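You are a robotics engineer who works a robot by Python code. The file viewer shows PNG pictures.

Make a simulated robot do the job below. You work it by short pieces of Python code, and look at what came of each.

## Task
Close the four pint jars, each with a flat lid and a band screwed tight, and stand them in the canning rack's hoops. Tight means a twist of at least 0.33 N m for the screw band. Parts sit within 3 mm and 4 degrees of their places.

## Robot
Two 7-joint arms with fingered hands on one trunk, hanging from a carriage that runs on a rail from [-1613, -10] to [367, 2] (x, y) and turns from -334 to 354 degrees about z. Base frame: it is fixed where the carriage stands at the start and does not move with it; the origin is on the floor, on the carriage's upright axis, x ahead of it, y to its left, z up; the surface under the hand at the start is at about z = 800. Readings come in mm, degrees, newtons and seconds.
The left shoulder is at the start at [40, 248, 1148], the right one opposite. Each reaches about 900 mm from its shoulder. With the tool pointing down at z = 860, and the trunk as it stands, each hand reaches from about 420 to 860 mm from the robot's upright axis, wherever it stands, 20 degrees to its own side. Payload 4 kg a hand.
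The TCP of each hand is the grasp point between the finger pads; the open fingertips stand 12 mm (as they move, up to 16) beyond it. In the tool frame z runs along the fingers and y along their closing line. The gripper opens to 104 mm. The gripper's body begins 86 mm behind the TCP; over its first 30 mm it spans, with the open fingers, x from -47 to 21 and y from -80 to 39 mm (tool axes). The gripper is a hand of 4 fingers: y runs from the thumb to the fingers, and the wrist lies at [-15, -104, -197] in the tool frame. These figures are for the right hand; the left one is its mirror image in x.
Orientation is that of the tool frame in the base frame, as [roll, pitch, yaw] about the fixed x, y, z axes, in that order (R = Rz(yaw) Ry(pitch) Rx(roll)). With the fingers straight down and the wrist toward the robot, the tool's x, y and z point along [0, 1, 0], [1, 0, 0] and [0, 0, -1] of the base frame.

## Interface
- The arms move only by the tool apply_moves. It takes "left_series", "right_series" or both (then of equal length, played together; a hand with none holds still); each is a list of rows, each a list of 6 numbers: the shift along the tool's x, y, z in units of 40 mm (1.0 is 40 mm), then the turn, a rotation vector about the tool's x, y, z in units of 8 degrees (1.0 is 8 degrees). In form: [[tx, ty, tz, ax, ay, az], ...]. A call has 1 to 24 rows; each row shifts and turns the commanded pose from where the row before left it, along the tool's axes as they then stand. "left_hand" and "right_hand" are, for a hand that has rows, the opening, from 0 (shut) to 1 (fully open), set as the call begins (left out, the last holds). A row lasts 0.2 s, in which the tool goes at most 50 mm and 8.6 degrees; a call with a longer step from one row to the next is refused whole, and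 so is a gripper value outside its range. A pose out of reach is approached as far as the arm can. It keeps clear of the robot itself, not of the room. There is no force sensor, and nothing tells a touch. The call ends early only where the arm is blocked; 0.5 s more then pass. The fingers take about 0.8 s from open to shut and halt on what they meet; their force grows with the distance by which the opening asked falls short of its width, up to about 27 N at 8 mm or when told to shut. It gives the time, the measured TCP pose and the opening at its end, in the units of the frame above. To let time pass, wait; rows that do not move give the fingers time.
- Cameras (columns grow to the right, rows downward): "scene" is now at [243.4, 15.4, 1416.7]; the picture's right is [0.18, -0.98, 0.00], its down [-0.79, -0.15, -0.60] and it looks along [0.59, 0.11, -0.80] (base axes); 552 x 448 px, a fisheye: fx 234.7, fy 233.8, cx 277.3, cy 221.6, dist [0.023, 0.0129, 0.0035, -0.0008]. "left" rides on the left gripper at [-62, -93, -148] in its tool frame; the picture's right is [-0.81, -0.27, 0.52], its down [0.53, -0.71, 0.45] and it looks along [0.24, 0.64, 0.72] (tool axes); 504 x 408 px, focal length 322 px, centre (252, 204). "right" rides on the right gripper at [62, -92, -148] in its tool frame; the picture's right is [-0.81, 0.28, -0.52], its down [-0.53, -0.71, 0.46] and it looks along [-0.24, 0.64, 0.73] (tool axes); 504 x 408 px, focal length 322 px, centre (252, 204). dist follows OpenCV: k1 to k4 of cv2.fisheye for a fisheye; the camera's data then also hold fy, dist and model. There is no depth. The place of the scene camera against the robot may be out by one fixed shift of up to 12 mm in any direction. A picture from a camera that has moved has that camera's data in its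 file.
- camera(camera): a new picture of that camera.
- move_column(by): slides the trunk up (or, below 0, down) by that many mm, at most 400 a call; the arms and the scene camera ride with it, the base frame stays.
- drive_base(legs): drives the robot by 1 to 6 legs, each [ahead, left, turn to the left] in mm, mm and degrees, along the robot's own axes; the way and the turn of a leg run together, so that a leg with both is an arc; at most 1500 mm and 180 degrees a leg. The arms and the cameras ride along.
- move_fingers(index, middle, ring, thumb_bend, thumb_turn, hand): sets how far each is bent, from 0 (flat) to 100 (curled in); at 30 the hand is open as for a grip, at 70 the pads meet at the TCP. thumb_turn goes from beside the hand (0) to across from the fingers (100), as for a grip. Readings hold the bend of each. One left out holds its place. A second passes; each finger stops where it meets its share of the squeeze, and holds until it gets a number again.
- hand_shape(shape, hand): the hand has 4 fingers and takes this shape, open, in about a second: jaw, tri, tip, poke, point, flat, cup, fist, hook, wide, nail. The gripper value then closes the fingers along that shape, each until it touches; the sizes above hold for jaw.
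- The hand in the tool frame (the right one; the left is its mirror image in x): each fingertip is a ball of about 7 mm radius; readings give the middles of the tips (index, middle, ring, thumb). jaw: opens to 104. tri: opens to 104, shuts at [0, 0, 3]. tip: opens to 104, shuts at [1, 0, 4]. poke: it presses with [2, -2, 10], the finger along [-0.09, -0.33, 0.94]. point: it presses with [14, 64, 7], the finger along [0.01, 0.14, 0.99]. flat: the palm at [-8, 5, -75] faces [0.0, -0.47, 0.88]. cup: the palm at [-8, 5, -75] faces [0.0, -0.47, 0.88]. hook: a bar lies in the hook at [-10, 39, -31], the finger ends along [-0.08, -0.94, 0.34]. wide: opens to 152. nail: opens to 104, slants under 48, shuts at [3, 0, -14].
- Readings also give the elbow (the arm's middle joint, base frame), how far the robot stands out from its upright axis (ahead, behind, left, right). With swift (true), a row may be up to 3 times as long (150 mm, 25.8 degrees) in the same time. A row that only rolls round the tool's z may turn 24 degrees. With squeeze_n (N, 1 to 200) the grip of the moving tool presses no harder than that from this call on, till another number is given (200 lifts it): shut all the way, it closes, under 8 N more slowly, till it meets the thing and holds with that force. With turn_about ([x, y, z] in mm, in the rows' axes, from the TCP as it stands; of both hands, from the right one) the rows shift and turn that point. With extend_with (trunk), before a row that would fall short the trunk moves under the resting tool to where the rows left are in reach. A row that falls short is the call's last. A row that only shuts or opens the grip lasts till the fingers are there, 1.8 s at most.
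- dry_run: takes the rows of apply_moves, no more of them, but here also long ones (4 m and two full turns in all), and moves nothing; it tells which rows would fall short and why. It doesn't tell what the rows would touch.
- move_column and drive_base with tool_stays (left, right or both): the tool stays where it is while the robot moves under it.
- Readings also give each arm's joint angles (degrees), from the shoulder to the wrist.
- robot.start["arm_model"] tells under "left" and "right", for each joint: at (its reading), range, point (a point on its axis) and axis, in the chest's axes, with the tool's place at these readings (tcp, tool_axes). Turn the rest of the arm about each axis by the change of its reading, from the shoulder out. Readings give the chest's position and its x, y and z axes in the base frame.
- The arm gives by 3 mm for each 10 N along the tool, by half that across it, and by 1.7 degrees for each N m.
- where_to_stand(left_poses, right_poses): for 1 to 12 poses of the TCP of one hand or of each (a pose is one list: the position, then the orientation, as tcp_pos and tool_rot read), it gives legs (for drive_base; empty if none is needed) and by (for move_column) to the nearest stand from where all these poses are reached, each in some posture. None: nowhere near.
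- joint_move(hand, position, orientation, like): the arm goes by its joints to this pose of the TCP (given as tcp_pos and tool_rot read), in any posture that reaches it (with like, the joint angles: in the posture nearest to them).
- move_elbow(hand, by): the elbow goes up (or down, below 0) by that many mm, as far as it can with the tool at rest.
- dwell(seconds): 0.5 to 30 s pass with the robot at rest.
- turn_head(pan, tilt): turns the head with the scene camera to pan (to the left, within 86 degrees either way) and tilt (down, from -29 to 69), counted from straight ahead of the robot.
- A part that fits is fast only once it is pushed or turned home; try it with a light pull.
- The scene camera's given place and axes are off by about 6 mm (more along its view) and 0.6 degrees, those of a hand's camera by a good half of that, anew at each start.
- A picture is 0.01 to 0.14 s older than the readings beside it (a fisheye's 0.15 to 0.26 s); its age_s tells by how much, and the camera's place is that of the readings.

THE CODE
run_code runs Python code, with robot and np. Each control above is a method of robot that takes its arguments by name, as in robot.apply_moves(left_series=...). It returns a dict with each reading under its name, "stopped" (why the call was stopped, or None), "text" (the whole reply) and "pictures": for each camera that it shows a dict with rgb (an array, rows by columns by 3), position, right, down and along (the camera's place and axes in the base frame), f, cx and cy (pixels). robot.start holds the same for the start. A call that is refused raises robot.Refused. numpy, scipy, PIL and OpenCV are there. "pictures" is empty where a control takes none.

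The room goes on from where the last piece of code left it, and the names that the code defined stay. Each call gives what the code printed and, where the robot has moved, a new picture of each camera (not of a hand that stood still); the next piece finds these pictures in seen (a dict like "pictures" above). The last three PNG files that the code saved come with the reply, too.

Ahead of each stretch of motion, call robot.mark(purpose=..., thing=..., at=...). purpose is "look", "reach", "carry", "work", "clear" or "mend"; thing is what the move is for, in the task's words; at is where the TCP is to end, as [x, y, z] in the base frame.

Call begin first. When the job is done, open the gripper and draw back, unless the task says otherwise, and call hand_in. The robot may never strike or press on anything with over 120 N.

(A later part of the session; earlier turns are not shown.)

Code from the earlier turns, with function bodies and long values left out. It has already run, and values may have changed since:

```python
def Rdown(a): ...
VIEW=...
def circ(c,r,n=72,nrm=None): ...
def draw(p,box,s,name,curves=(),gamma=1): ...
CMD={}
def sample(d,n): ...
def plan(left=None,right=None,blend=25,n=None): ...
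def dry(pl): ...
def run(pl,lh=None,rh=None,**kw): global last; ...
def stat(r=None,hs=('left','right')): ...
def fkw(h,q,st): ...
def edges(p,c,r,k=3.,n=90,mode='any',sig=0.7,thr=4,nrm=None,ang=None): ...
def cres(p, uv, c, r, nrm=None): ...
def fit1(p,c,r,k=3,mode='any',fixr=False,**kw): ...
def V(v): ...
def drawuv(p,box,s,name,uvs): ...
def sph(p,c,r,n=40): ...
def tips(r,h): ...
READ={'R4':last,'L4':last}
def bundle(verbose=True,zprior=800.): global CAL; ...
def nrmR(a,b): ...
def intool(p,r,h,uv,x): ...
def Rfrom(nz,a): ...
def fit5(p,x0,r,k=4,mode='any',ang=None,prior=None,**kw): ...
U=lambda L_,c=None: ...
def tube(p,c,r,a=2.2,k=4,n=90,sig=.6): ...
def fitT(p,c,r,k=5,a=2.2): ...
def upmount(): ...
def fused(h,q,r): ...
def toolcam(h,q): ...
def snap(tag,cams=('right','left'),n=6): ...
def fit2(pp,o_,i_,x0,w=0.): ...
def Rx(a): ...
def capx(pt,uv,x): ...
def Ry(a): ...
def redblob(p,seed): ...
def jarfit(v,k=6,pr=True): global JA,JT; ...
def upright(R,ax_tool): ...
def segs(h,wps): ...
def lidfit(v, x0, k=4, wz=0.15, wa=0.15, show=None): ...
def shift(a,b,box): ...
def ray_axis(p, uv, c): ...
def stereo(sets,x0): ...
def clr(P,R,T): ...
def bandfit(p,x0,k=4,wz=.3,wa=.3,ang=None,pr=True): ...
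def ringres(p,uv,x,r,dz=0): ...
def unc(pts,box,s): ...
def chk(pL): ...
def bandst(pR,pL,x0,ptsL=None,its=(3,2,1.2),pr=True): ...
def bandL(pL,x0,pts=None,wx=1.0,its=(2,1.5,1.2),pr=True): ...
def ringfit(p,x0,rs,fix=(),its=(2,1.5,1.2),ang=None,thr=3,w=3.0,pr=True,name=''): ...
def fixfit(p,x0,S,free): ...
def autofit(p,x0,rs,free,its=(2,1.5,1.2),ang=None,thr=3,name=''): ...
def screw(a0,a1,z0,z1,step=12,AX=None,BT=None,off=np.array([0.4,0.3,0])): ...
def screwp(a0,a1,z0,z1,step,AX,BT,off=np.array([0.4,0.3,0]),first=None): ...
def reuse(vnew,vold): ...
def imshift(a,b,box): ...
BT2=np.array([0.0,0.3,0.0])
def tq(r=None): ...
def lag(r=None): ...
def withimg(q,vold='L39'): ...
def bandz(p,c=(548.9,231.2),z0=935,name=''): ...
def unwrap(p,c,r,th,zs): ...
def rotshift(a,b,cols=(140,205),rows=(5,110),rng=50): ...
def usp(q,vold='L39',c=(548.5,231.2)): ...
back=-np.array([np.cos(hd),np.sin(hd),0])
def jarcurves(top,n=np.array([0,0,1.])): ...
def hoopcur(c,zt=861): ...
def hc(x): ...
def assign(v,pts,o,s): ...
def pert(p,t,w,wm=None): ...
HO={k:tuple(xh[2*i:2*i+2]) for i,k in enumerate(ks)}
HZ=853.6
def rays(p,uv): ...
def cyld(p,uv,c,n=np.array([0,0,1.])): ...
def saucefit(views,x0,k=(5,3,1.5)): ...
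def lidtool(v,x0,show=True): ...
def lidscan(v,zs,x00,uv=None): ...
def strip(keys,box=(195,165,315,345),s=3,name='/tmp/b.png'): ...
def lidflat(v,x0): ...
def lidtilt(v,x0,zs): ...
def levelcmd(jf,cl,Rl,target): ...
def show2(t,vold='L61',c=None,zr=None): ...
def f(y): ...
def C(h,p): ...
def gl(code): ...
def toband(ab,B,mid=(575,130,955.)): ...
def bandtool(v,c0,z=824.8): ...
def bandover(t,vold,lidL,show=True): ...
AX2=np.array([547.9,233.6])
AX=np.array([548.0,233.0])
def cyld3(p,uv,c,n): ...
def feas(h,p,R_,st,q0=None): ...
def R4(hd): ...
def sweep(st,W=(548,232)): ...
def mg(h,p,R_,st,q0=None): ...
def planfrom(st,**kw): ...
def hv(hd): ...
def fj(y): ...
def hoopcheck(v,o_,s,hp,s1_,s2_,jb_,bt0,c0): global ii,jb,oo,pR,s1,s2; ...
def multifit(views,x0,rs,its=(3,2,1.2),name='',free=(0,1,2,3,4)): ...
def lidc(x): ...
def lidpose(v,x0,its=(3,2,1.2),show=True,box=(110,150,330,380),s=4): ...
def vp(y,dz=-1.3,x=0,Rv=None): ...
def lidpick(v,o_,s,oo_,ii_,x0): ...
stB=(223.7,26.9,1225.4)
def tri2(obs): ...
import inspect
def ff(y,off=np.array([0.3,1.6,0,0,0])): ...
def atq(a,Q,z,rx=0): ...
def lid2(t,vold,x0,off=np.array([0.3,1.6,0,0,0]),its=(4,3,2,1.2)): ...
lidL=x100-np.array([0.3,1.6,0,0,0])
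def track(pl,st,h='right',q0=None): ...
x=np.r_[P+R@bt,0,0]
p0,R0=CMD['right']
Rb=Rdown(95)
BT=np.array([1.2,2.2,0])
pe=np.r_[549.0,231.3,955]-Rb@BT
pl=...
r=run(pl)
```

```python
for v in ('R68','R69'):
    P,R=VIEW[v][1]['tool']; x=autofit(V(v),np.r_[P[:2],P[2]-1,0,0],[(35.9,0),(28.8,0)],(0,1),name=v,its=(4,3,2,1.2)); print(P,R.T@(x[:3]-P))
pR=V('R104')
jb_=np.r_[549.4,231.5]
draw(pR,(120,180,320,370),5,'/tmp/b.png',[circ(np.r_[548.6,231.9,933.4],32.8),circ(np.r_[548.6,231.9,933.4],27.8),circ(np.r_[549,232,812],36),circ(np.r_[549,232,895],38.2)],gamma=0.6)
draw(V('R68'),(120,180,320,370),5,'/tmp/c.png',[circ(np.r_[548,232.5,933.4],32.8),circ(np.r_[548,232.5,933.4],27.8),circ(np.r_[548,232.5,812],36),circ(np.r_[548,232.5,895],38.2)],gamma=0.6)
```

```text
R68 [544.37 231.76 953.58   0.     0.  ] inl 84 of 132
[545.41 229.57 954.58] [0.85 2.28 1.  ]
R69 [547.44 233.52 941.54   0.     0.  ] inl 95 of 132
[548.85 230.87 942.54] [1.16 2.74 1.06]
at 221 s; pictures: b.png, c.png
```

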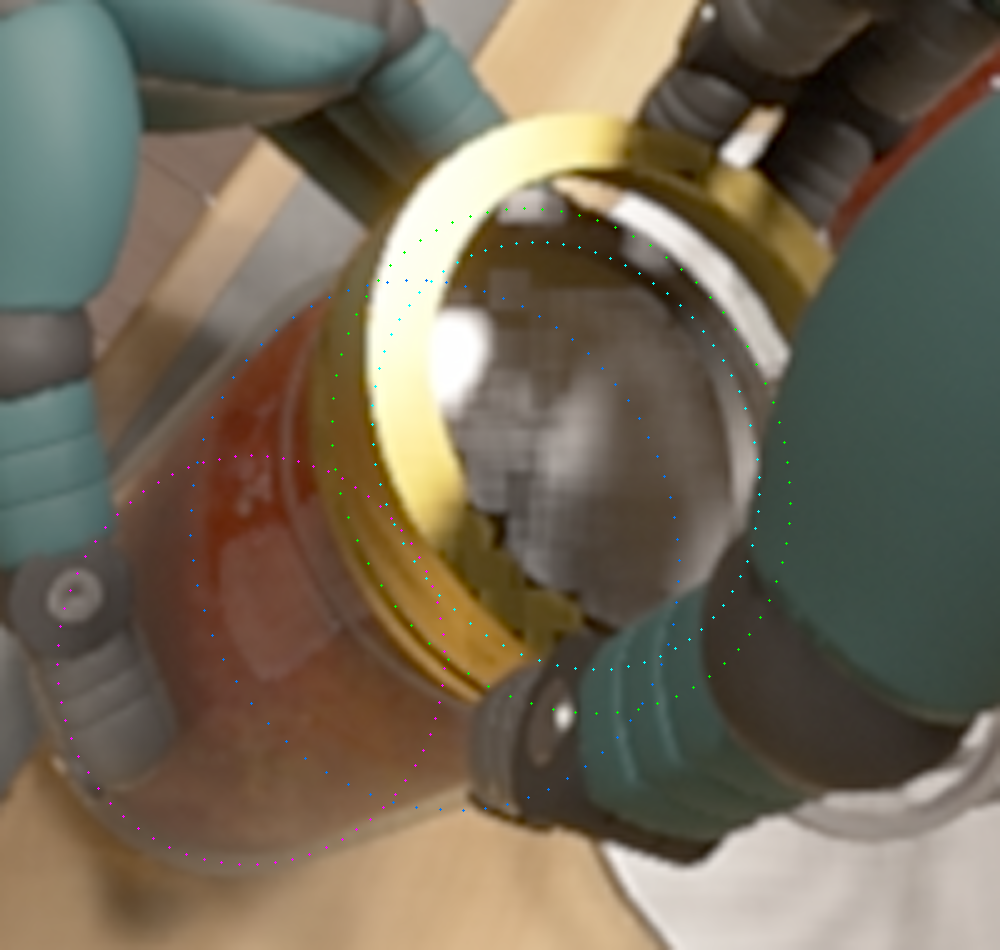

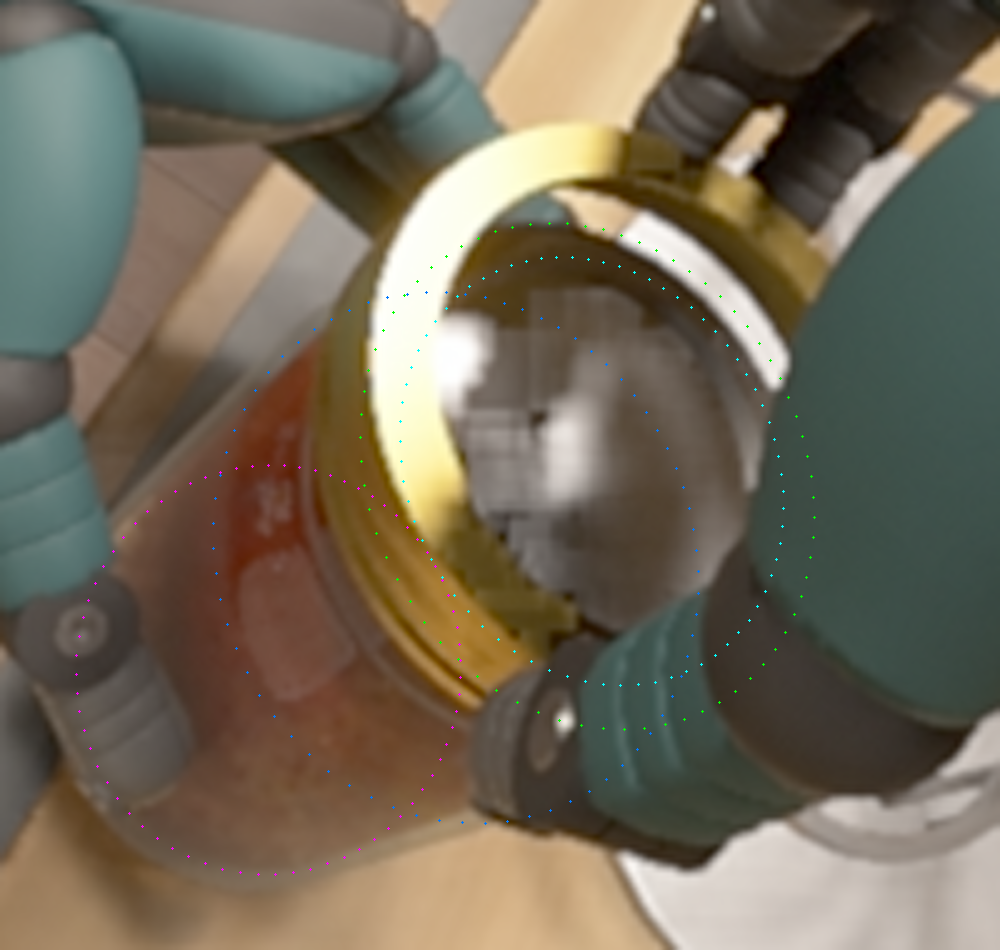

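```python
p0,R0=CMD['right']
pe=p0+[0.6,1.3,-13.8]
robot.mark(purpose='carry',thing='screw band onto jar 3',at=[float(v) for v in pe])
r=run({'right':[(p0+[0.6,1.3,-3],R0),(p0+[0.6,1.3,-7],R0),(p0+[0.6,1.3,-11],R0),(pe,R0)]}); stat(r,['right'])
snap('105')
xl,xb=bandover('105','L91',lidL)
```

```text
t 221.6 stopped None chest [223.7, 0.9, 1227.8]
right pos [550.2 230.2 941.4] rot [180.0, 0.1, -175.1] err [-0.79 -0.31  0.2 ] [ 0.01 -0.1  -0.1 ] w 65.9
   q [100.8, 27.2, -114.9, 119.0, -114.2, 35.3, -143.0] elbow [693.9, -180.2, 1269.2]
   tips [[8.8, 41.0, 3.3], [-8.8, 39.8, 3.4], [-24.8, -3.5, -66.2], [-0.3, -41.0, 2.8]] bend [44.0, 45.0, 100.0, 45.0, 99.0]
band L [551.94 229.68 942.8    0.14   0.38] 120
band R [548.29 231.02 942.8    0.14   0.38] inl 90 of 126
 in tool [ 2.3  1.6 -1.3]
lid - band: lateral 0.01 depth -3.63 lat dir [-0.11  0.99]
at 222 s; pictures: scene, right, a.png
```

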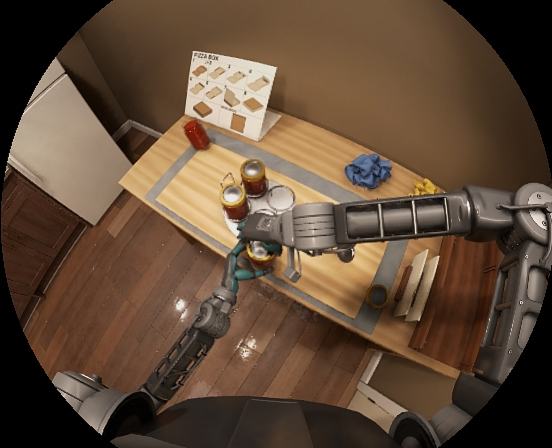

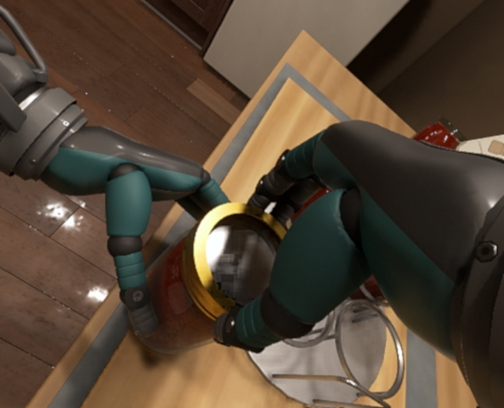

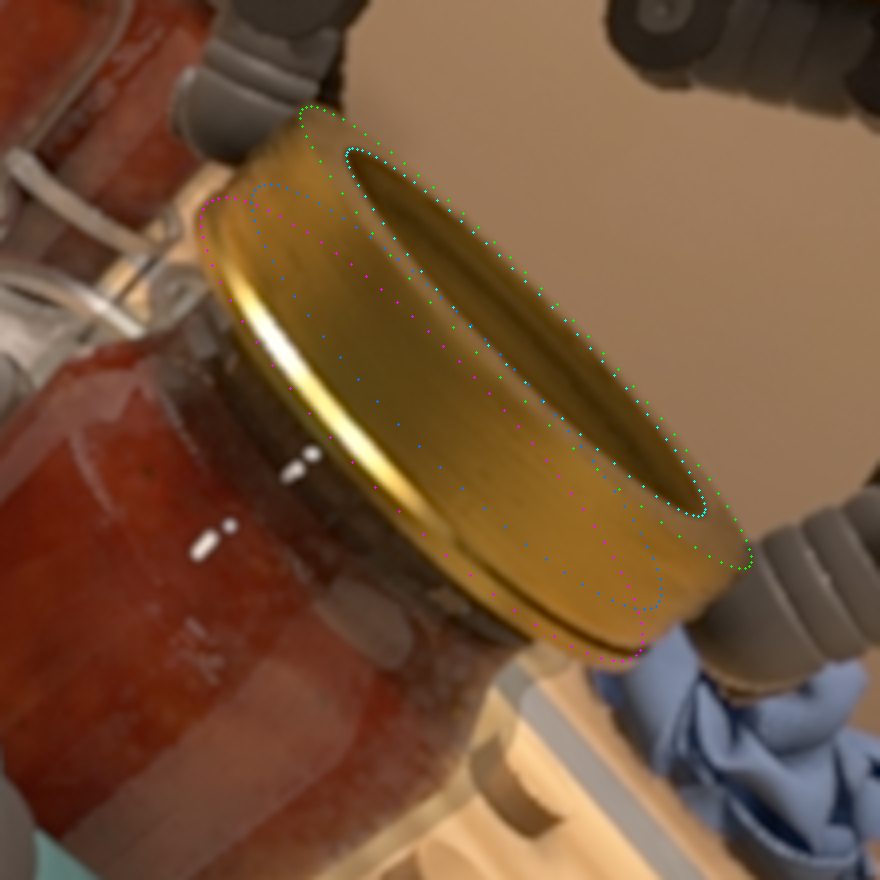

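```python
print(imshift(V('R104'),V('R105'),(185,198,250,290)), imshift(V('R68'),V('R69'),(185,198,250,290)))
strip(['R104','R105'],box=(160,165,310,365),s=4,name='/tmp/b.png')
print(AX,AX2,BT2)
p69=reuse('L69','L61'); x=bandL(p69,np.r_[549.5,230.5,941.7,0,0],wx=0.05,its=(3,2,1.5,1.2),pr=False); print(x)
print(imshift(V('L104'),V('L105'),(250,210,330,290)))
```

```text
[-1.05  0.38] [-0.36  0.48]
[548. 233.] [547.9 233.6] [0.  0.3 0. ]
[550.03 230.5  941.59  -0.21  -0.04]
[-0.26  1.2 ]
at 222 s; pictures: b.png
```

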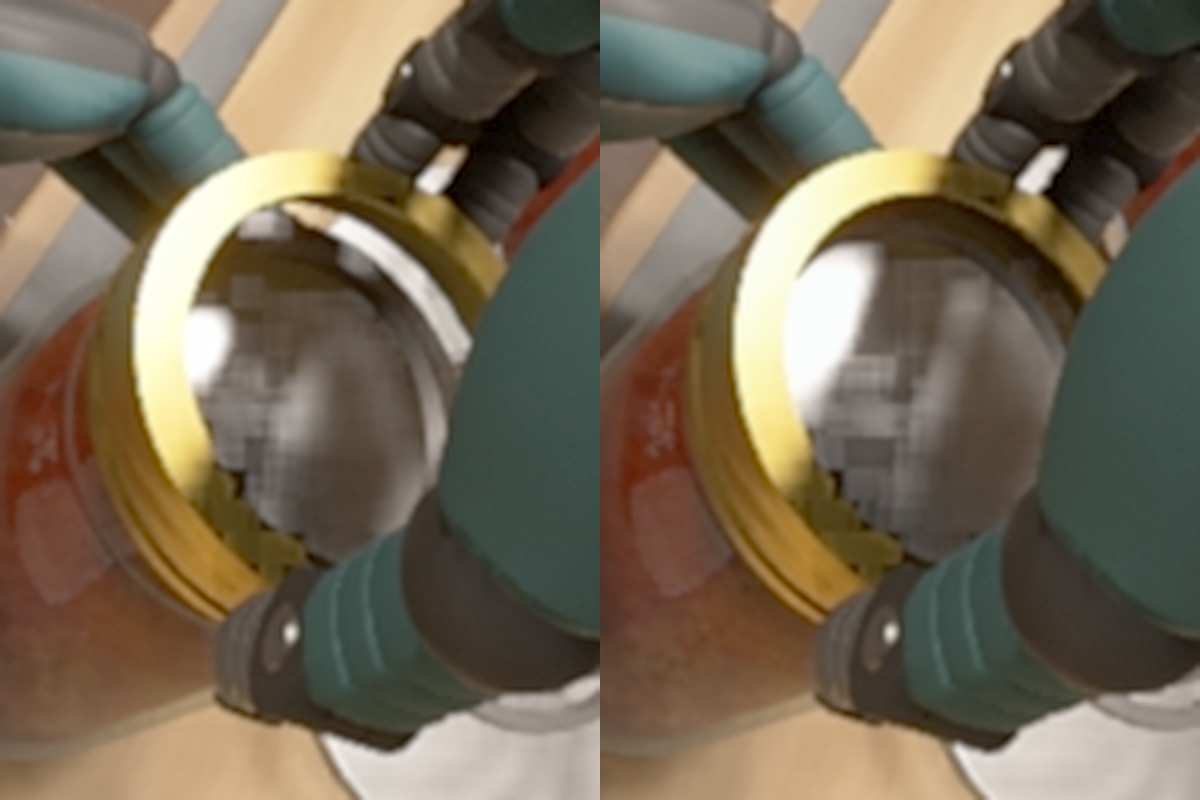

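```python
AX=np.array([549.2,232.2]); BT=np.array([1.8,1.3,0])
p0,R0=CMD['right']
path=screwp(95,-230,939.8,934.2,15,AX,BT,first=6)
path=[(np.r_[(p0[:2]+path[0][0][:2])/2,939.9],R0)]+path
pl={'right':path}
print(len(path),dry(pl))
robot.mark(purpose='work',thing='screw band on jar 3',at=[float(v) for v in path[-1][0]])
r=run(pl); stat(r)
snap('106')
xl,xb=bandover('106','L91',lidL); print(lag())
```

```text
24 every row is in reach
right fingertips at the last pose, as now bent (base frame): [[518.0, 258.0, 931.0], [532.0, 269.0, 931.0], [573.0, 245.0, 1001.0], [577.0, 201.0, 932.0]]
t 226.8 stopped None chest [225.4, 1.6, 1225.5]
left pos [548.1 234.  863.6] rot [177.4, 73.5, 147.4] err [ 0.37  0.38 -0.6 ] [ 0.26 -0.32 -0.11] w 76.0
   q [-32.1, 19.1, -24.2, 124.8, -44.5, -15.7, 127.4] elbow [-19.6, 259.3, 947.0]
   tips [[-4.3, 39.3, 3.7], [11.3, 38.7, 3.8], [26.8, 38.8, 0.2], [1.5, -46.6, 3.9]] bend [45.0, 45.0, 46.0, 37.0, 99.0]
right pos [550.4 232.3 935.5] rot [179.7, -0.2, -140.2] err [-0.61  0.24  1.3 ] [ 0.1   0.35 -0.2 ] w 65.6
   q [86.5, 28.0, -100.5, 106.5, -76.8, 46.1, 147.0] elbow [696.7, -176.0, 1203.8]
   tips [[8.8, 41.0, 3.3], [-8.8, 39.8, 3.4], [-24.8, -3.5, -66.2], [-0.3, -41.0, 2.8]] bend [44.0, 45.0, 100.0, 45.0, 99.0]
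band L [552.3  230.4  935.44   0.17   0.12] 88
band R [546.86 232.24 935.44   0.17   0.12] inl 109 of 139
 in tool [2.3 2.7 0.2]
lid - band: lateral -0.67 depth -4.08 lat dir [-0.11  0.99]
-0.19999999999998863
at 227 s; pictures: scene, right, a.png
```

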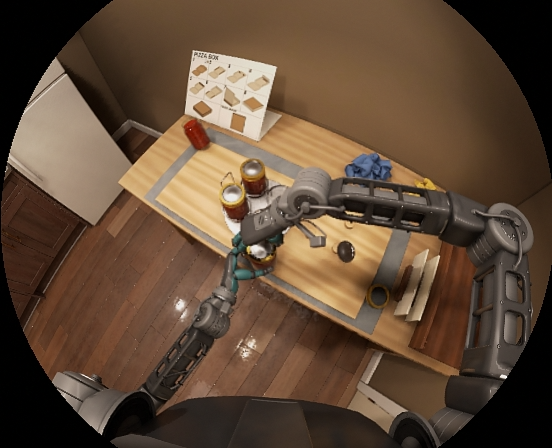

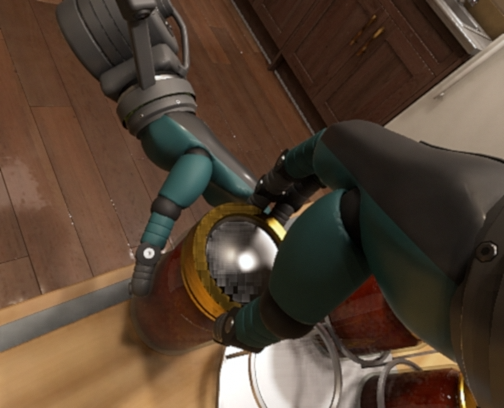

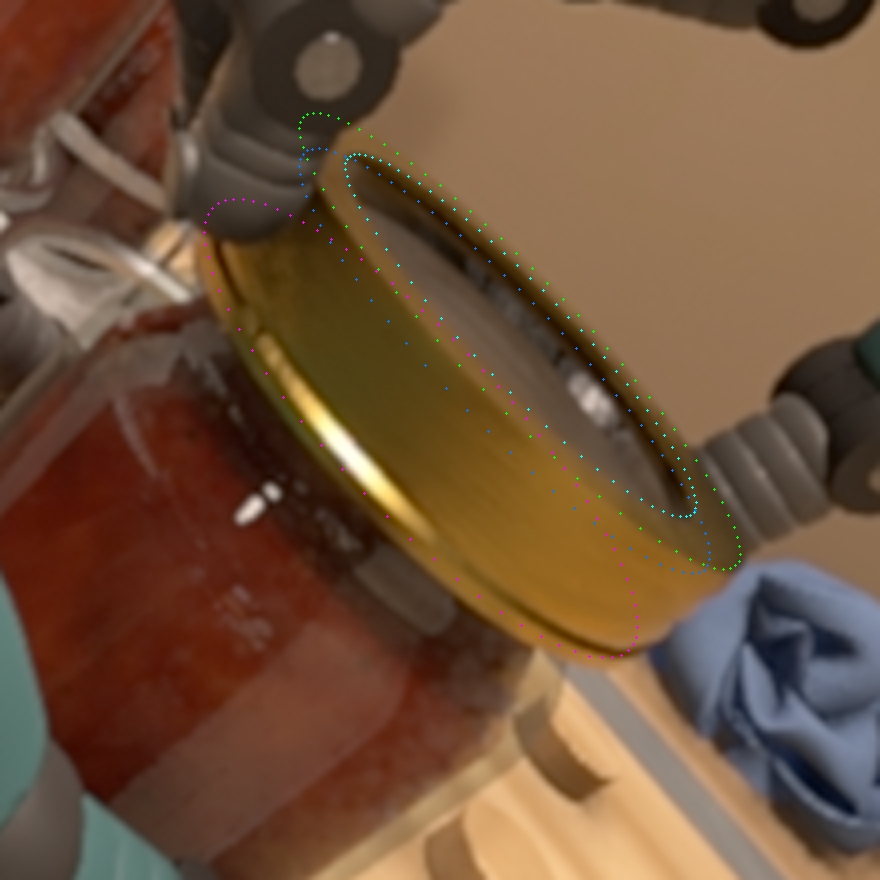

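```python
AX2=np.array([549.1,232.6])
path=screwp(-230,90,934.4,932.8,22,AX2,BT2,first=-2)
p0,R0=CMD['right']
path[0]=((p0+path[0][0])/2,path[0][1])
robot.mark(purpose='work',thing='screw band on jar 3',at=[float(v) for v in path[-1][0]])
pl={'right':path}; print(dry(pl))
r=run(pl,rh=0.92); stat(r,['right'])
snap('107')
xl,xb=bandover('107','L91',lidL)
P,R=VIEW['R71'][1]['tool']; print(READ['R71']['right_tcp_pos'],READ['R71']['right_tool_rot']); x=autofit(V('R71'),np.r_[548,233,935.5,0,0],[(35.9,0),(28.8,0)],(0,1),name='R71',its=(4,3,2,1.2)); print(R.T@(x[:3]-P))
```

```text
every row is in reach
right fingertips at the last pose, as now bent (base frame): [[540.0, 273.0, 930.0], [558.0, 272.0, 930.0], [574.0, 228.0, 1000.0], [549.0, 191.0, 931.0]]
t 230.7 stopped None chest [225.3, 1.6, 1225.1]
right pos [548.8 231.5 934.1] rot [180.0, 0.3, -179.9] err [ 0.1 -0.5  1.3] [ 0.  -0.3  0.1] w 94.8
   q [106.6, 23.3, -120.9, 120.1, -121.2, 32.9, -127.6] elbow [687.8, -161.2, 1299.4]
   tips [[8.7, 55.1, 4.5], [-9.2, 56.0, 3.6], [-24.7, -7.1, -54.8], [-0.5, -56.4, 3.3]] bend [33.0, 33.0, 95.0, 34.0, 98.0]
band L [551.29 230.66 935.91  -0.53   0.17] 113
band R [548.51 233.94 935.91  -0.53   0.17] inl 113 of 131
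 in tool [ 0.4  2.4 -1.2]
lid - band: lateral -1.05 depth -3.10 lat dir [-0.11  0.99]
[547.2, 231.6, 932.1] [179.8, 0.2, -179.9]
R71 [547.68 232.93 935.5    0.     0.  ] inl 113 of 134
[-0.4   1.16 -3.  ]
at 231 s; pictures: scene, right, a.png
```

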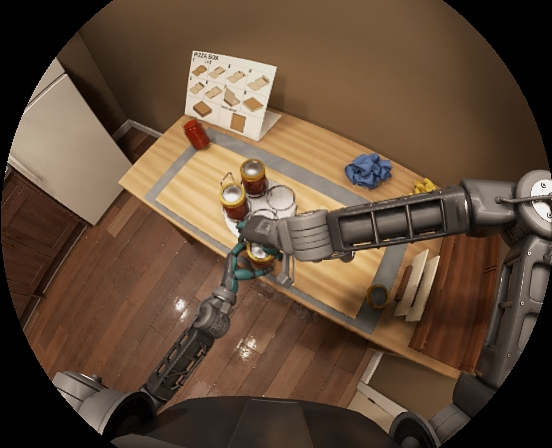

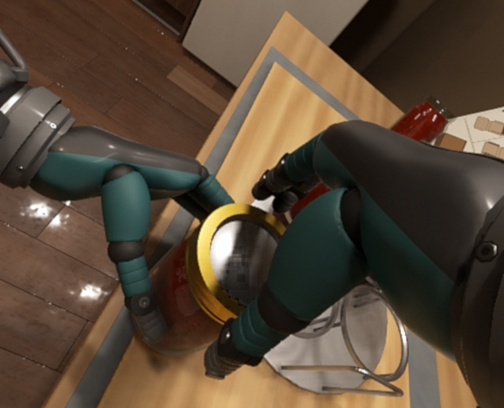

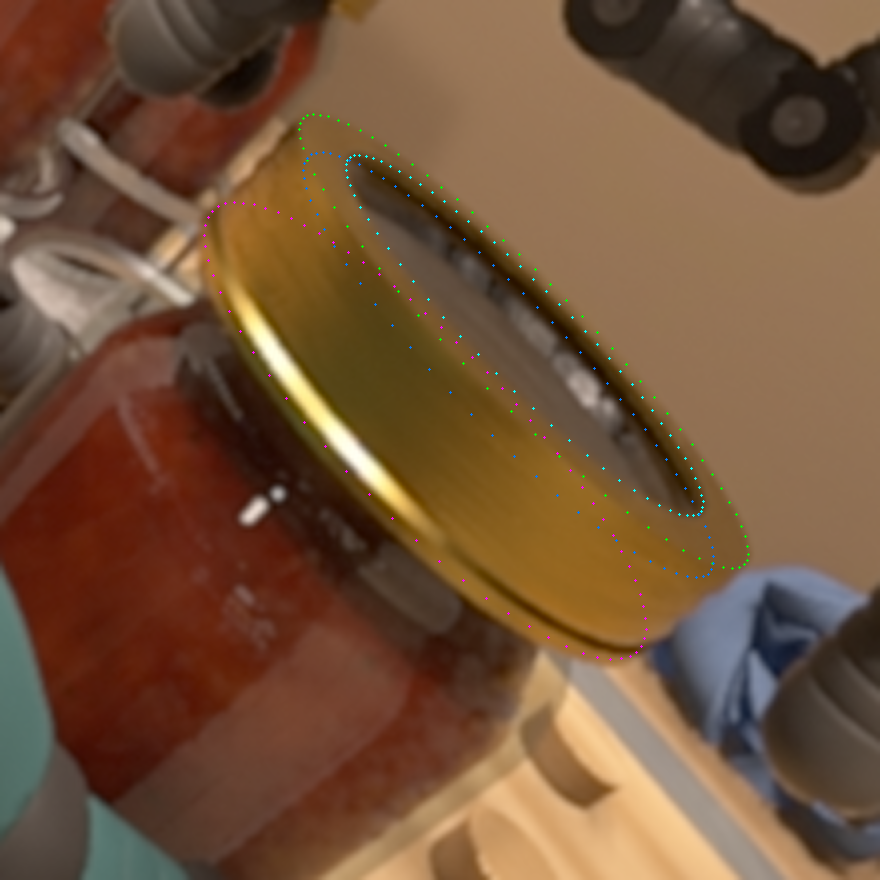

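```python
AX=np.array([549.1,233.4])
p0,R0=CMD['right']
pg=np.r_[AX,931.4]-R0@BT2-np.array([0.4,0.3,0])
robot.mark(purpose='work',thing='screw band on jar 3',at=[float(v) for v in pg])
r=run({'right':[(pg,R0)]*5},rh=0,squeeze_n=200); stat(r,['right'])
path=screwp(90,-50,931.6,929.4,14,AX,BT2)
r=run({'right':path}); stat(r); print('lag',lag())
snap('108')
xl,xb=bandover('108','L91',lidL)
```

```text
t 232.1 stopped None chest [225.4, 1.7, 1225.2]
right pos [548.6 233.6 932. ] rot [-180.0, 0.2, 179.8] err [-0.1  0.8  0.6] [-0.  -0.2 -0.2] w 69.2
   q [106.2, 23.0, -120.9, 119.7, -121.4, 32.9, -127.4] elbow [686.7, -160.8, 1298.3]
   tips [[9.8, 38.8, 3.7], [-9.3, 38.9, 3.6], [-24.7, -7.1, -54.8], [0.1, -47.4, 2.5]] bend [46.0, 46.0, 95.0, 41.0, 99.0]
t 234.7 stopped None chest [224.4, 1.1, 1226.5]
left pos [548.4 236.5 863.9] rot [178.2, 73.4, 148.2] err [ 0.67  2.88 -0.3 ] [ 0.12 -0.12 -0.08] w 75.6
   q [-32.1, 19.4, -24.1, 124.8, -44.3, -15.7, 127.6] elbow [-20.8, 263.0, 949.4]
   tips [[-4.3, 39.8, 4.9], [12.0, 40.5, 4.1], [26.8, 38.8, 0.2], [-0.5, -45.8, 3.7]] bend [45.0, 45.0, 46.0, 37.0, 99.0]
right pos [548.8 231.9 931.8] rot [179.7, -0.3, 39.9] err [ 0.29 -1.43  2.4 ] [-0.04 -0.42 -0.1 ] w 62.5
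   q [86.3, -5.5, -101.9, 89.6, -98.8, 115.5, -7.8] elbow [628.7, -1.5, 1199.5]
   tips [[9.0, 38.1, 3.6], [-9.3, 38.9, 3.6], [-25.7, -4.1, -66.2], [-2.4, -43.4, 3.0]] bend [46.0, 47.0, 100.0, 47.0, 100.0]
lag -0.0999999999999659
band L [547.57 233.11 932.97  -1.84   0.15] 73
band R [550.17 231.48 932.97  -1.84   0.15] inl 81 of 111
 in tool [ 0.3  1.2 -2. ]
lid - band: lateral -3.91 depth 0.31 lat dir [-0.11  0.99]
at 235 s; pictures: scene, right, a.png
```

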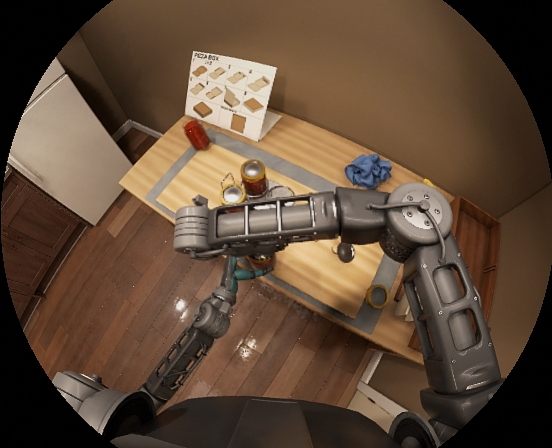

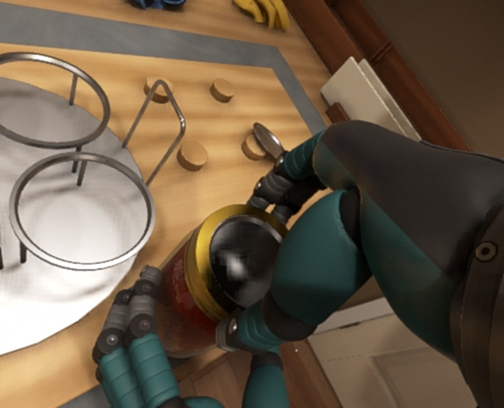

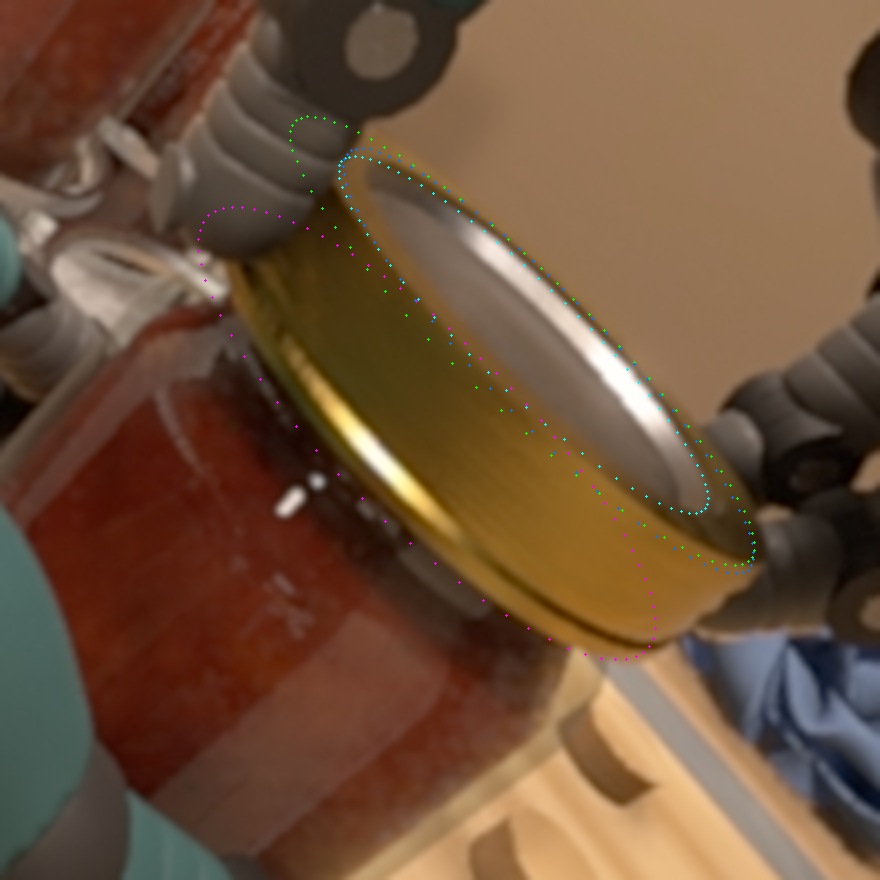

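```python
AX=np.array([549.1,231.2]); a=-50; z=930.2
robot.mark(purpose='work',thing='screw band on jar 3',at=[549,231,930])
def step(a1,z1,n=2):
    p0,R0=CMD['right']; p1=np.r_[AX,z1]-Rdown(a1)@BT2-np.array([0.4,0.3,0])
    return run(plan(right=[(p1,Rdown(a1))],n=n))
for i in range(2):
    a-=12; z-=0.2
    r=step(a,z); print(a,'lag',round(lag(),2)); stat(r)
    if lag()>0.75: break
snap('109')
```

```text
-62 lag 1.0
t 235.5 stopped None chest [223.0, 1.3, 1223.9]
left pos [547.2 235.2 864.4] rot [178.7, 73.6, 147.9] err [-0.53  1.58  0.2 ] [-0.1  -0.21 -0.86] w 75.0
   q [-31.5, 20.8, -24.6, 125.4, -43.1, -16.4, 127.5] elbow [-18.3, 267.4, 946.1]
   tips [[-5.2, 38.6, 3.1], [12.0, 40.5, 4.1], [26.8, 38.8, 0.2], [1.4, -46.1, 3.8]] bend [45.0, 45.0, 46.0, 37.0, 100.0]
right pos [546.8 230.1 931.3] rot [179.7, 0.1, 29.0] err [-1.76 -1.06  1.3 ] [-0.31 -0.06  1.  ] w 59.7
   q [87.1, -6.4, -102.0, 85.6, -91.7, 115.4, 0.5] elbow [627.6, 2.7, 1202.1]
   tips [[9.8, 37.8, 3.0], [-8.6, 38.1, 4.6], [-25.7, -4.1, -66.2], [-4.9, -42.5, 2.9]] bend [46.0, 46.0, 100.0, 48.0, 100.0]
at 236 s; pictures: scene, right
```

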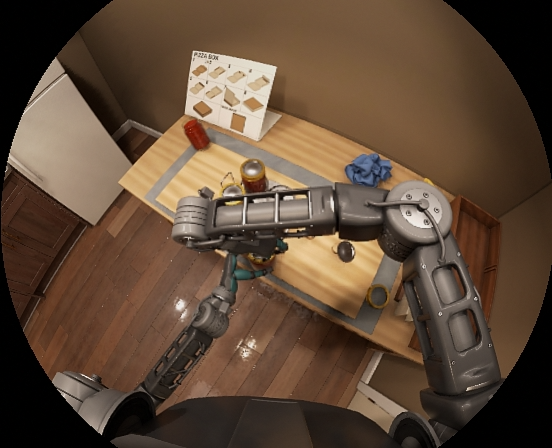

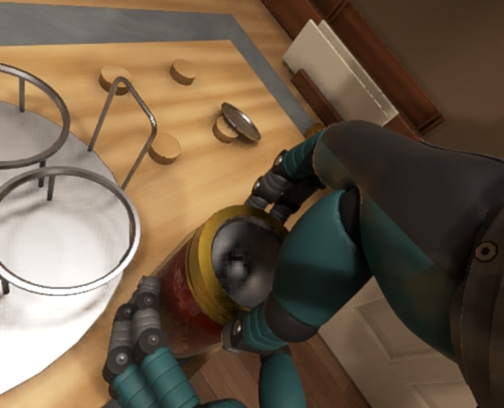

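```python
a-=5
r=step(a,z,n=1); print(a,'lag',round(lag(),2)); stat(r)
snap('110')
strip(['L108','L109','L110'],box=(230,90,450,310),s=3,name='/tmp/a.png')
```

```text
-67 lag 1.7
t 236.2 stopped None chest [223.0, 1.3, 1224.1]
left pos [546.9 235.  864.5] rot [178.6, 73.5, 147.3] err [-0.83  1.38  0.3 ] [-0.03 -0.14 -1.36] w 76.2
   q [-31.1, 21.7, -24.8, 125.4, -42.4, -16.3, 127.6] elbow [-22.8, 273.2, 947.3]
   tips [[-5.2, 38.6, 3.1], [10.5, 40.0, 4.5], [26.8, 38.8, 0.2], [1.4, -46.1, 3.8]] bend [45.0, 45.0, 46.0, 37.0, 100.0]
right pos [546.4 230.  931.4] rot [179.7, 0.1, 24.7] err [-2.18 -1.18  1.4 ] [-0.31 -0.03  1.7 ] w 59.5
   q [86.4, -6.6, -101.4, 83.9, -90.1, 116.0, 3.7] elbow [626.3, 1.8, 1197.1]
   tips [[9.8, 37.8, 3.0], [-8.6, 38.1, 4.6], [-25.7, -4.1, -66.2], [-3.9, -43.2, 3.3]] bend [46.0, 46.0, 100.0, 48.0, 100.0]
at 236 s; pictures: scene, right, a.png
```

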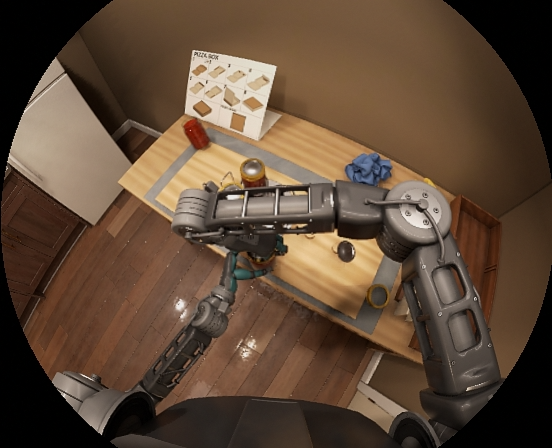

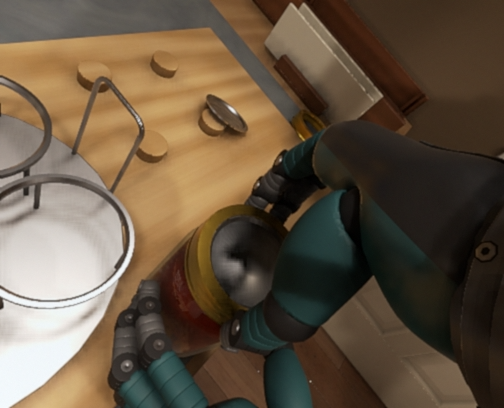

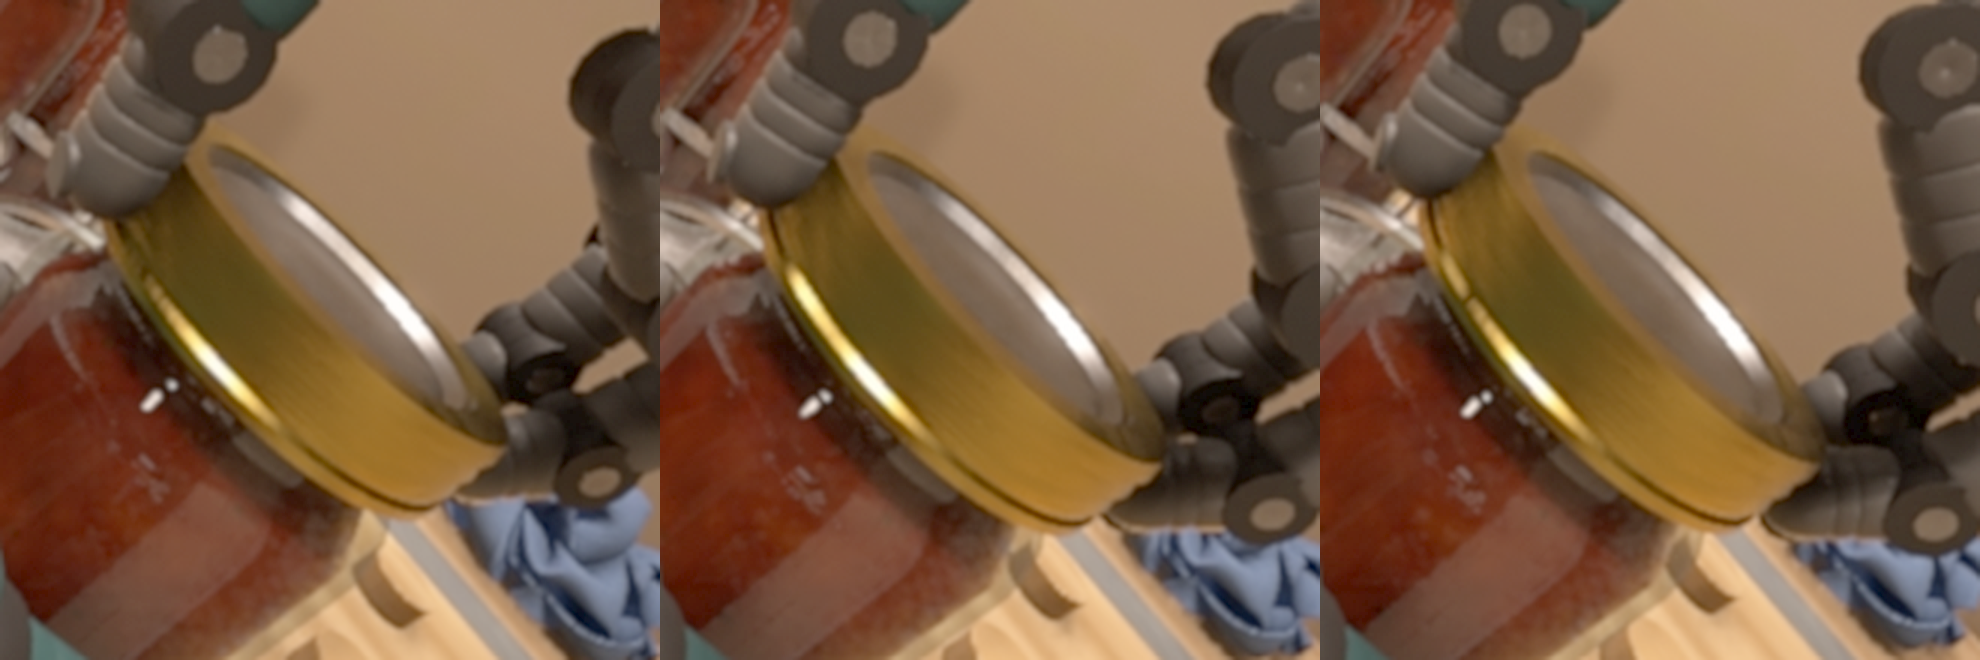

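```python
print(HO,HZ)
p0,R0=CMD['right']; FR=np.array([734.6,285.2])
for a_ in (-30,-15,0,20,40):
    pl=plan(right=[(p0+[0,2,45],Rdown(-60)),(np.array([590,272,1006.]),Rdown(-60+(a_+60)*0.35)),(np.array([660,285,1006.]),Rdown(-60+(a_+60)*0.7)),(np.r_[FR,1006],Rdown(a_)),(np.r_[FR,935],Rdown(a_))])
    print(a_); track(pl,stB)
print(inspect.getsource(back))
```

```text
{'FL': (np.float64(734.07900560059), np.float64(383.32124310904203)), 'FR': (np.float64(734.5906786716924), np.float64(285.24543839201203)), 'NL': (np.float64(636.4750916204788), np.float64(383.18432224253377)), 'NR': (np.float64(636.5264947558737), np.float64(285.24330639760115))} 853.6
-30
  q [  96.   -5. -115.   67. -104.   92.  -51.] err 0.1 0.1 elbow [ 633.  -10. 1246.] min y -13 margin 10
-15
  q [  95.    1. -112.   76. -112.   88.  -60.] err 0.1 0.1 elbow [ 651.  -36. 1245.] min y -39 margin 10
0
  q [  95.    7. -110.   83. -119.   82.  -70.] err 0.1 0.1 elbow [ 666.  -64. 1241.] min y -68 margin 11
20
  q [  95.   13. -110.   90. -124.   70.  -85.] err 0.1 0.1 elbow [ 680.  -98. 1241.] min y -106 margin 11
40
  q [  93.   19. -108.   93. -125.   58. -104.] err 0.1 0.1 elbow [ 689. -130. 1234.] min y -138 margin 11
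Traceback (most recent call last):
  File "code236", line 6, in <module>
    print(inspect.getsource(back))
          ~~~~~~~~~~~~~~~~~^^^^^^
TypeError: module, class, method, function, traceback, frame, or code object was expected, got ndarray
at 236 s; pictures: none, as the robot has not moved
```

```python
p0,R0=CMD['right']; cl,Rl=CMD['left']
a_=-15
pa=p0+[-0.5,0.5,1]
rr=[(pa,Rdown(-61)),(pa,Rdown(-60.5)),(pa,Rdown(-60.5)),(pa+[0,0,6],Rdown(-60))]
rest=planfrom({'right':rr[-1]},right=[(p0+[4,4,52],Rdown(-56)),(np.array([590,272,1008.]),Rdown(-44)),(np.array([660,286,1008.]),Rdown(-29)),(np.r_[FR,1006],Rdown(a_)),(np.r_[FR,987],Rdown(a_))],n=13)['right']
rr+=rest
d=-np.array([np.cos(np.radians(-30)),np.sin(np.radians(-30)),0])
ll=[(cl,Rl),(cl,Rl),(cl+d*5,Rl),(cl+d*20,Rl),(cl+d*42,Rl),(cl+d*58,Rl),(cl+d*64,Rl)]
ll+=[ll[-1]]*(len(rr)-len(ll))
pl={'left':ll,'right':rr}; print(len(rr),dry(pl))
robot.mark(purpose='carry',thing='jar 3 to the canning rack',at=[734.6,285.2,987.])
r=run(pl,lh=0.9); stat(r)
snap('111')
pR=V('R111'); P,R=VIEW['R111'][1]['tool']
draw(pR,(60,150,330,408),4,'/tmp/a.png',[circ(np.r_[FR,HZ+2],44)],gamma=0.7)
```

```text
17 every row is in reach
left fingertips at the last pose, as now bent (base frame): [[517.0, 297.0, 868.0], [513.0, 301.0, 852.0], [505.0, 304.0, 837.0], [473.0, 225.0, 860.0]]
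right fingertips at the last pose, as now bent (base frame): [[774.0, 285.0, 985.0], [769.0, 268.0, 985.0], [724.0, 262.0, 1055.0], [693.0, 293.0, 986.0]]
t 240.2 stopped None chest [223.5, 1.0, 1228.3]
left pos [492.3 266.8 864.4] rot [177.8, 73.5, 147.9] err [-0.01  1.18  0.2 ] [ 0.17 -0.26  0.  ] w 94.7
   q [-43.4, 21.2, -14.3, 128.8, -45.6, -7.0, 130.9] elbow [-72.6, 253.8, 983.4]
   tips [[-6.1, 54.9, 3.5], [11.2, 54.9, 4.5], [26.1, 55.2, 0.2], [-0.5, -53.9, 2.9]] bend [33.0, 34.0, 34.0, 34.0, 98.0]
right pos [734.2 285.2 987.5] rot [180.0, 0.2, 74.9] err [-0.4  0.   0.5] [-0.19  0.05 -0.1 ] w 62.5
   q [96.9, 3.2, -105.3, 77.8, -113.1, 93.9, -62.7] elbow [653.7, -44.9, 1261.5]
   tips [[9.3, 39.1, 3.9], [-8.8, 37.9, 4.3], [-25.7, -4.1, -66.2], [0.3, -42.9, 3.4]] bend [46.0, 47.0, 100.0, 47.0, 99.0]
at 240 s; pictures: scene, right, left, a.png
```

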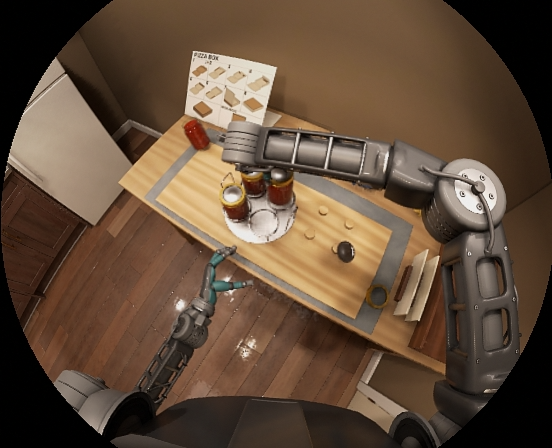

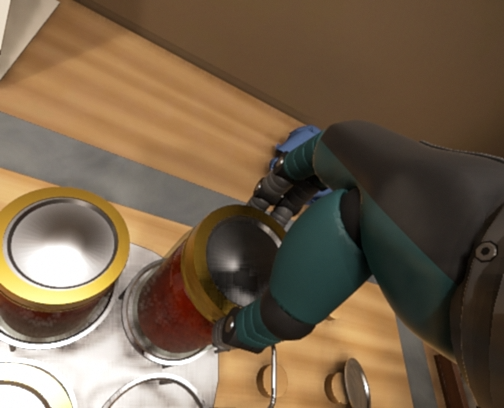

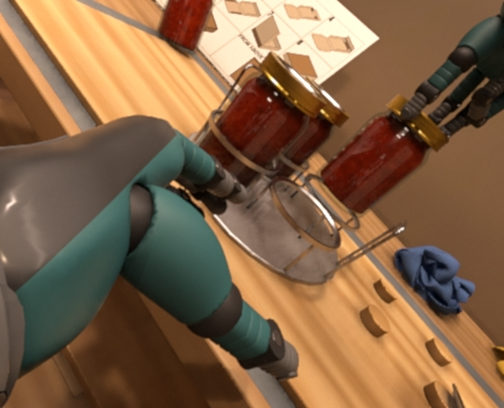

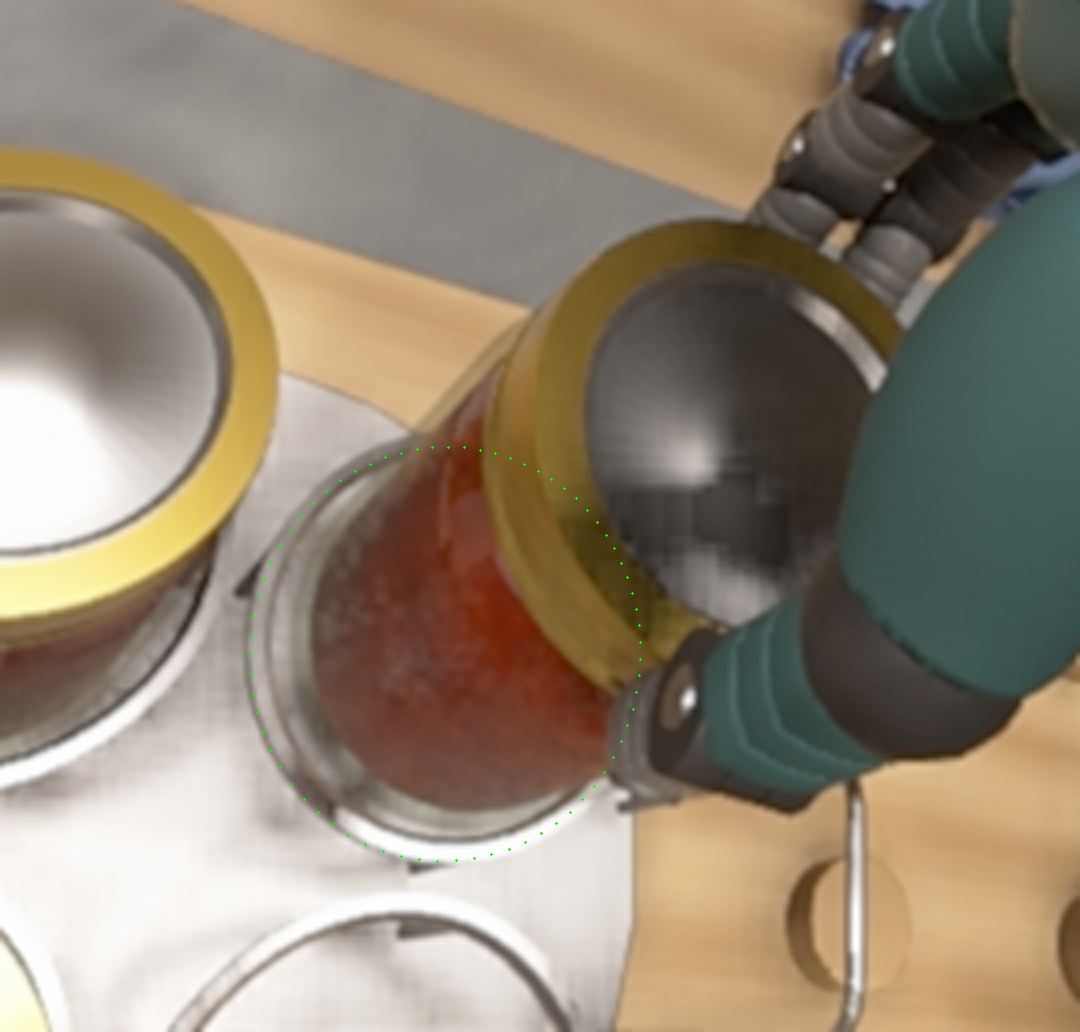

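```python
draw(pR,(110,225,230,375),7,'/tmp/a.png',[],gamma=0.8)
pL=V('L111')
xb=autofit(pR,np.r_[P+R@np.array([0.3,1.2,-2]),0,0],[(35.9,0),(28.8,0)],(0,1),name='band top',its=(3,2,1.2))
draw(pL,(290,80,460,250),6,'/tmp/b.png',[circ(np.r_[FR,HZ+2],44),circ(xb[:3],35.9),circ(xb[:3]-[0,0,115],38.2),circ(xb[:3]-[0,0,40],38.2)],gamma=0.7)
```

```text
band top [734.21 286.75 990.04   0.     0.  ] inl 90 of 107
at 240 s; pictures: a.png, b.png
```

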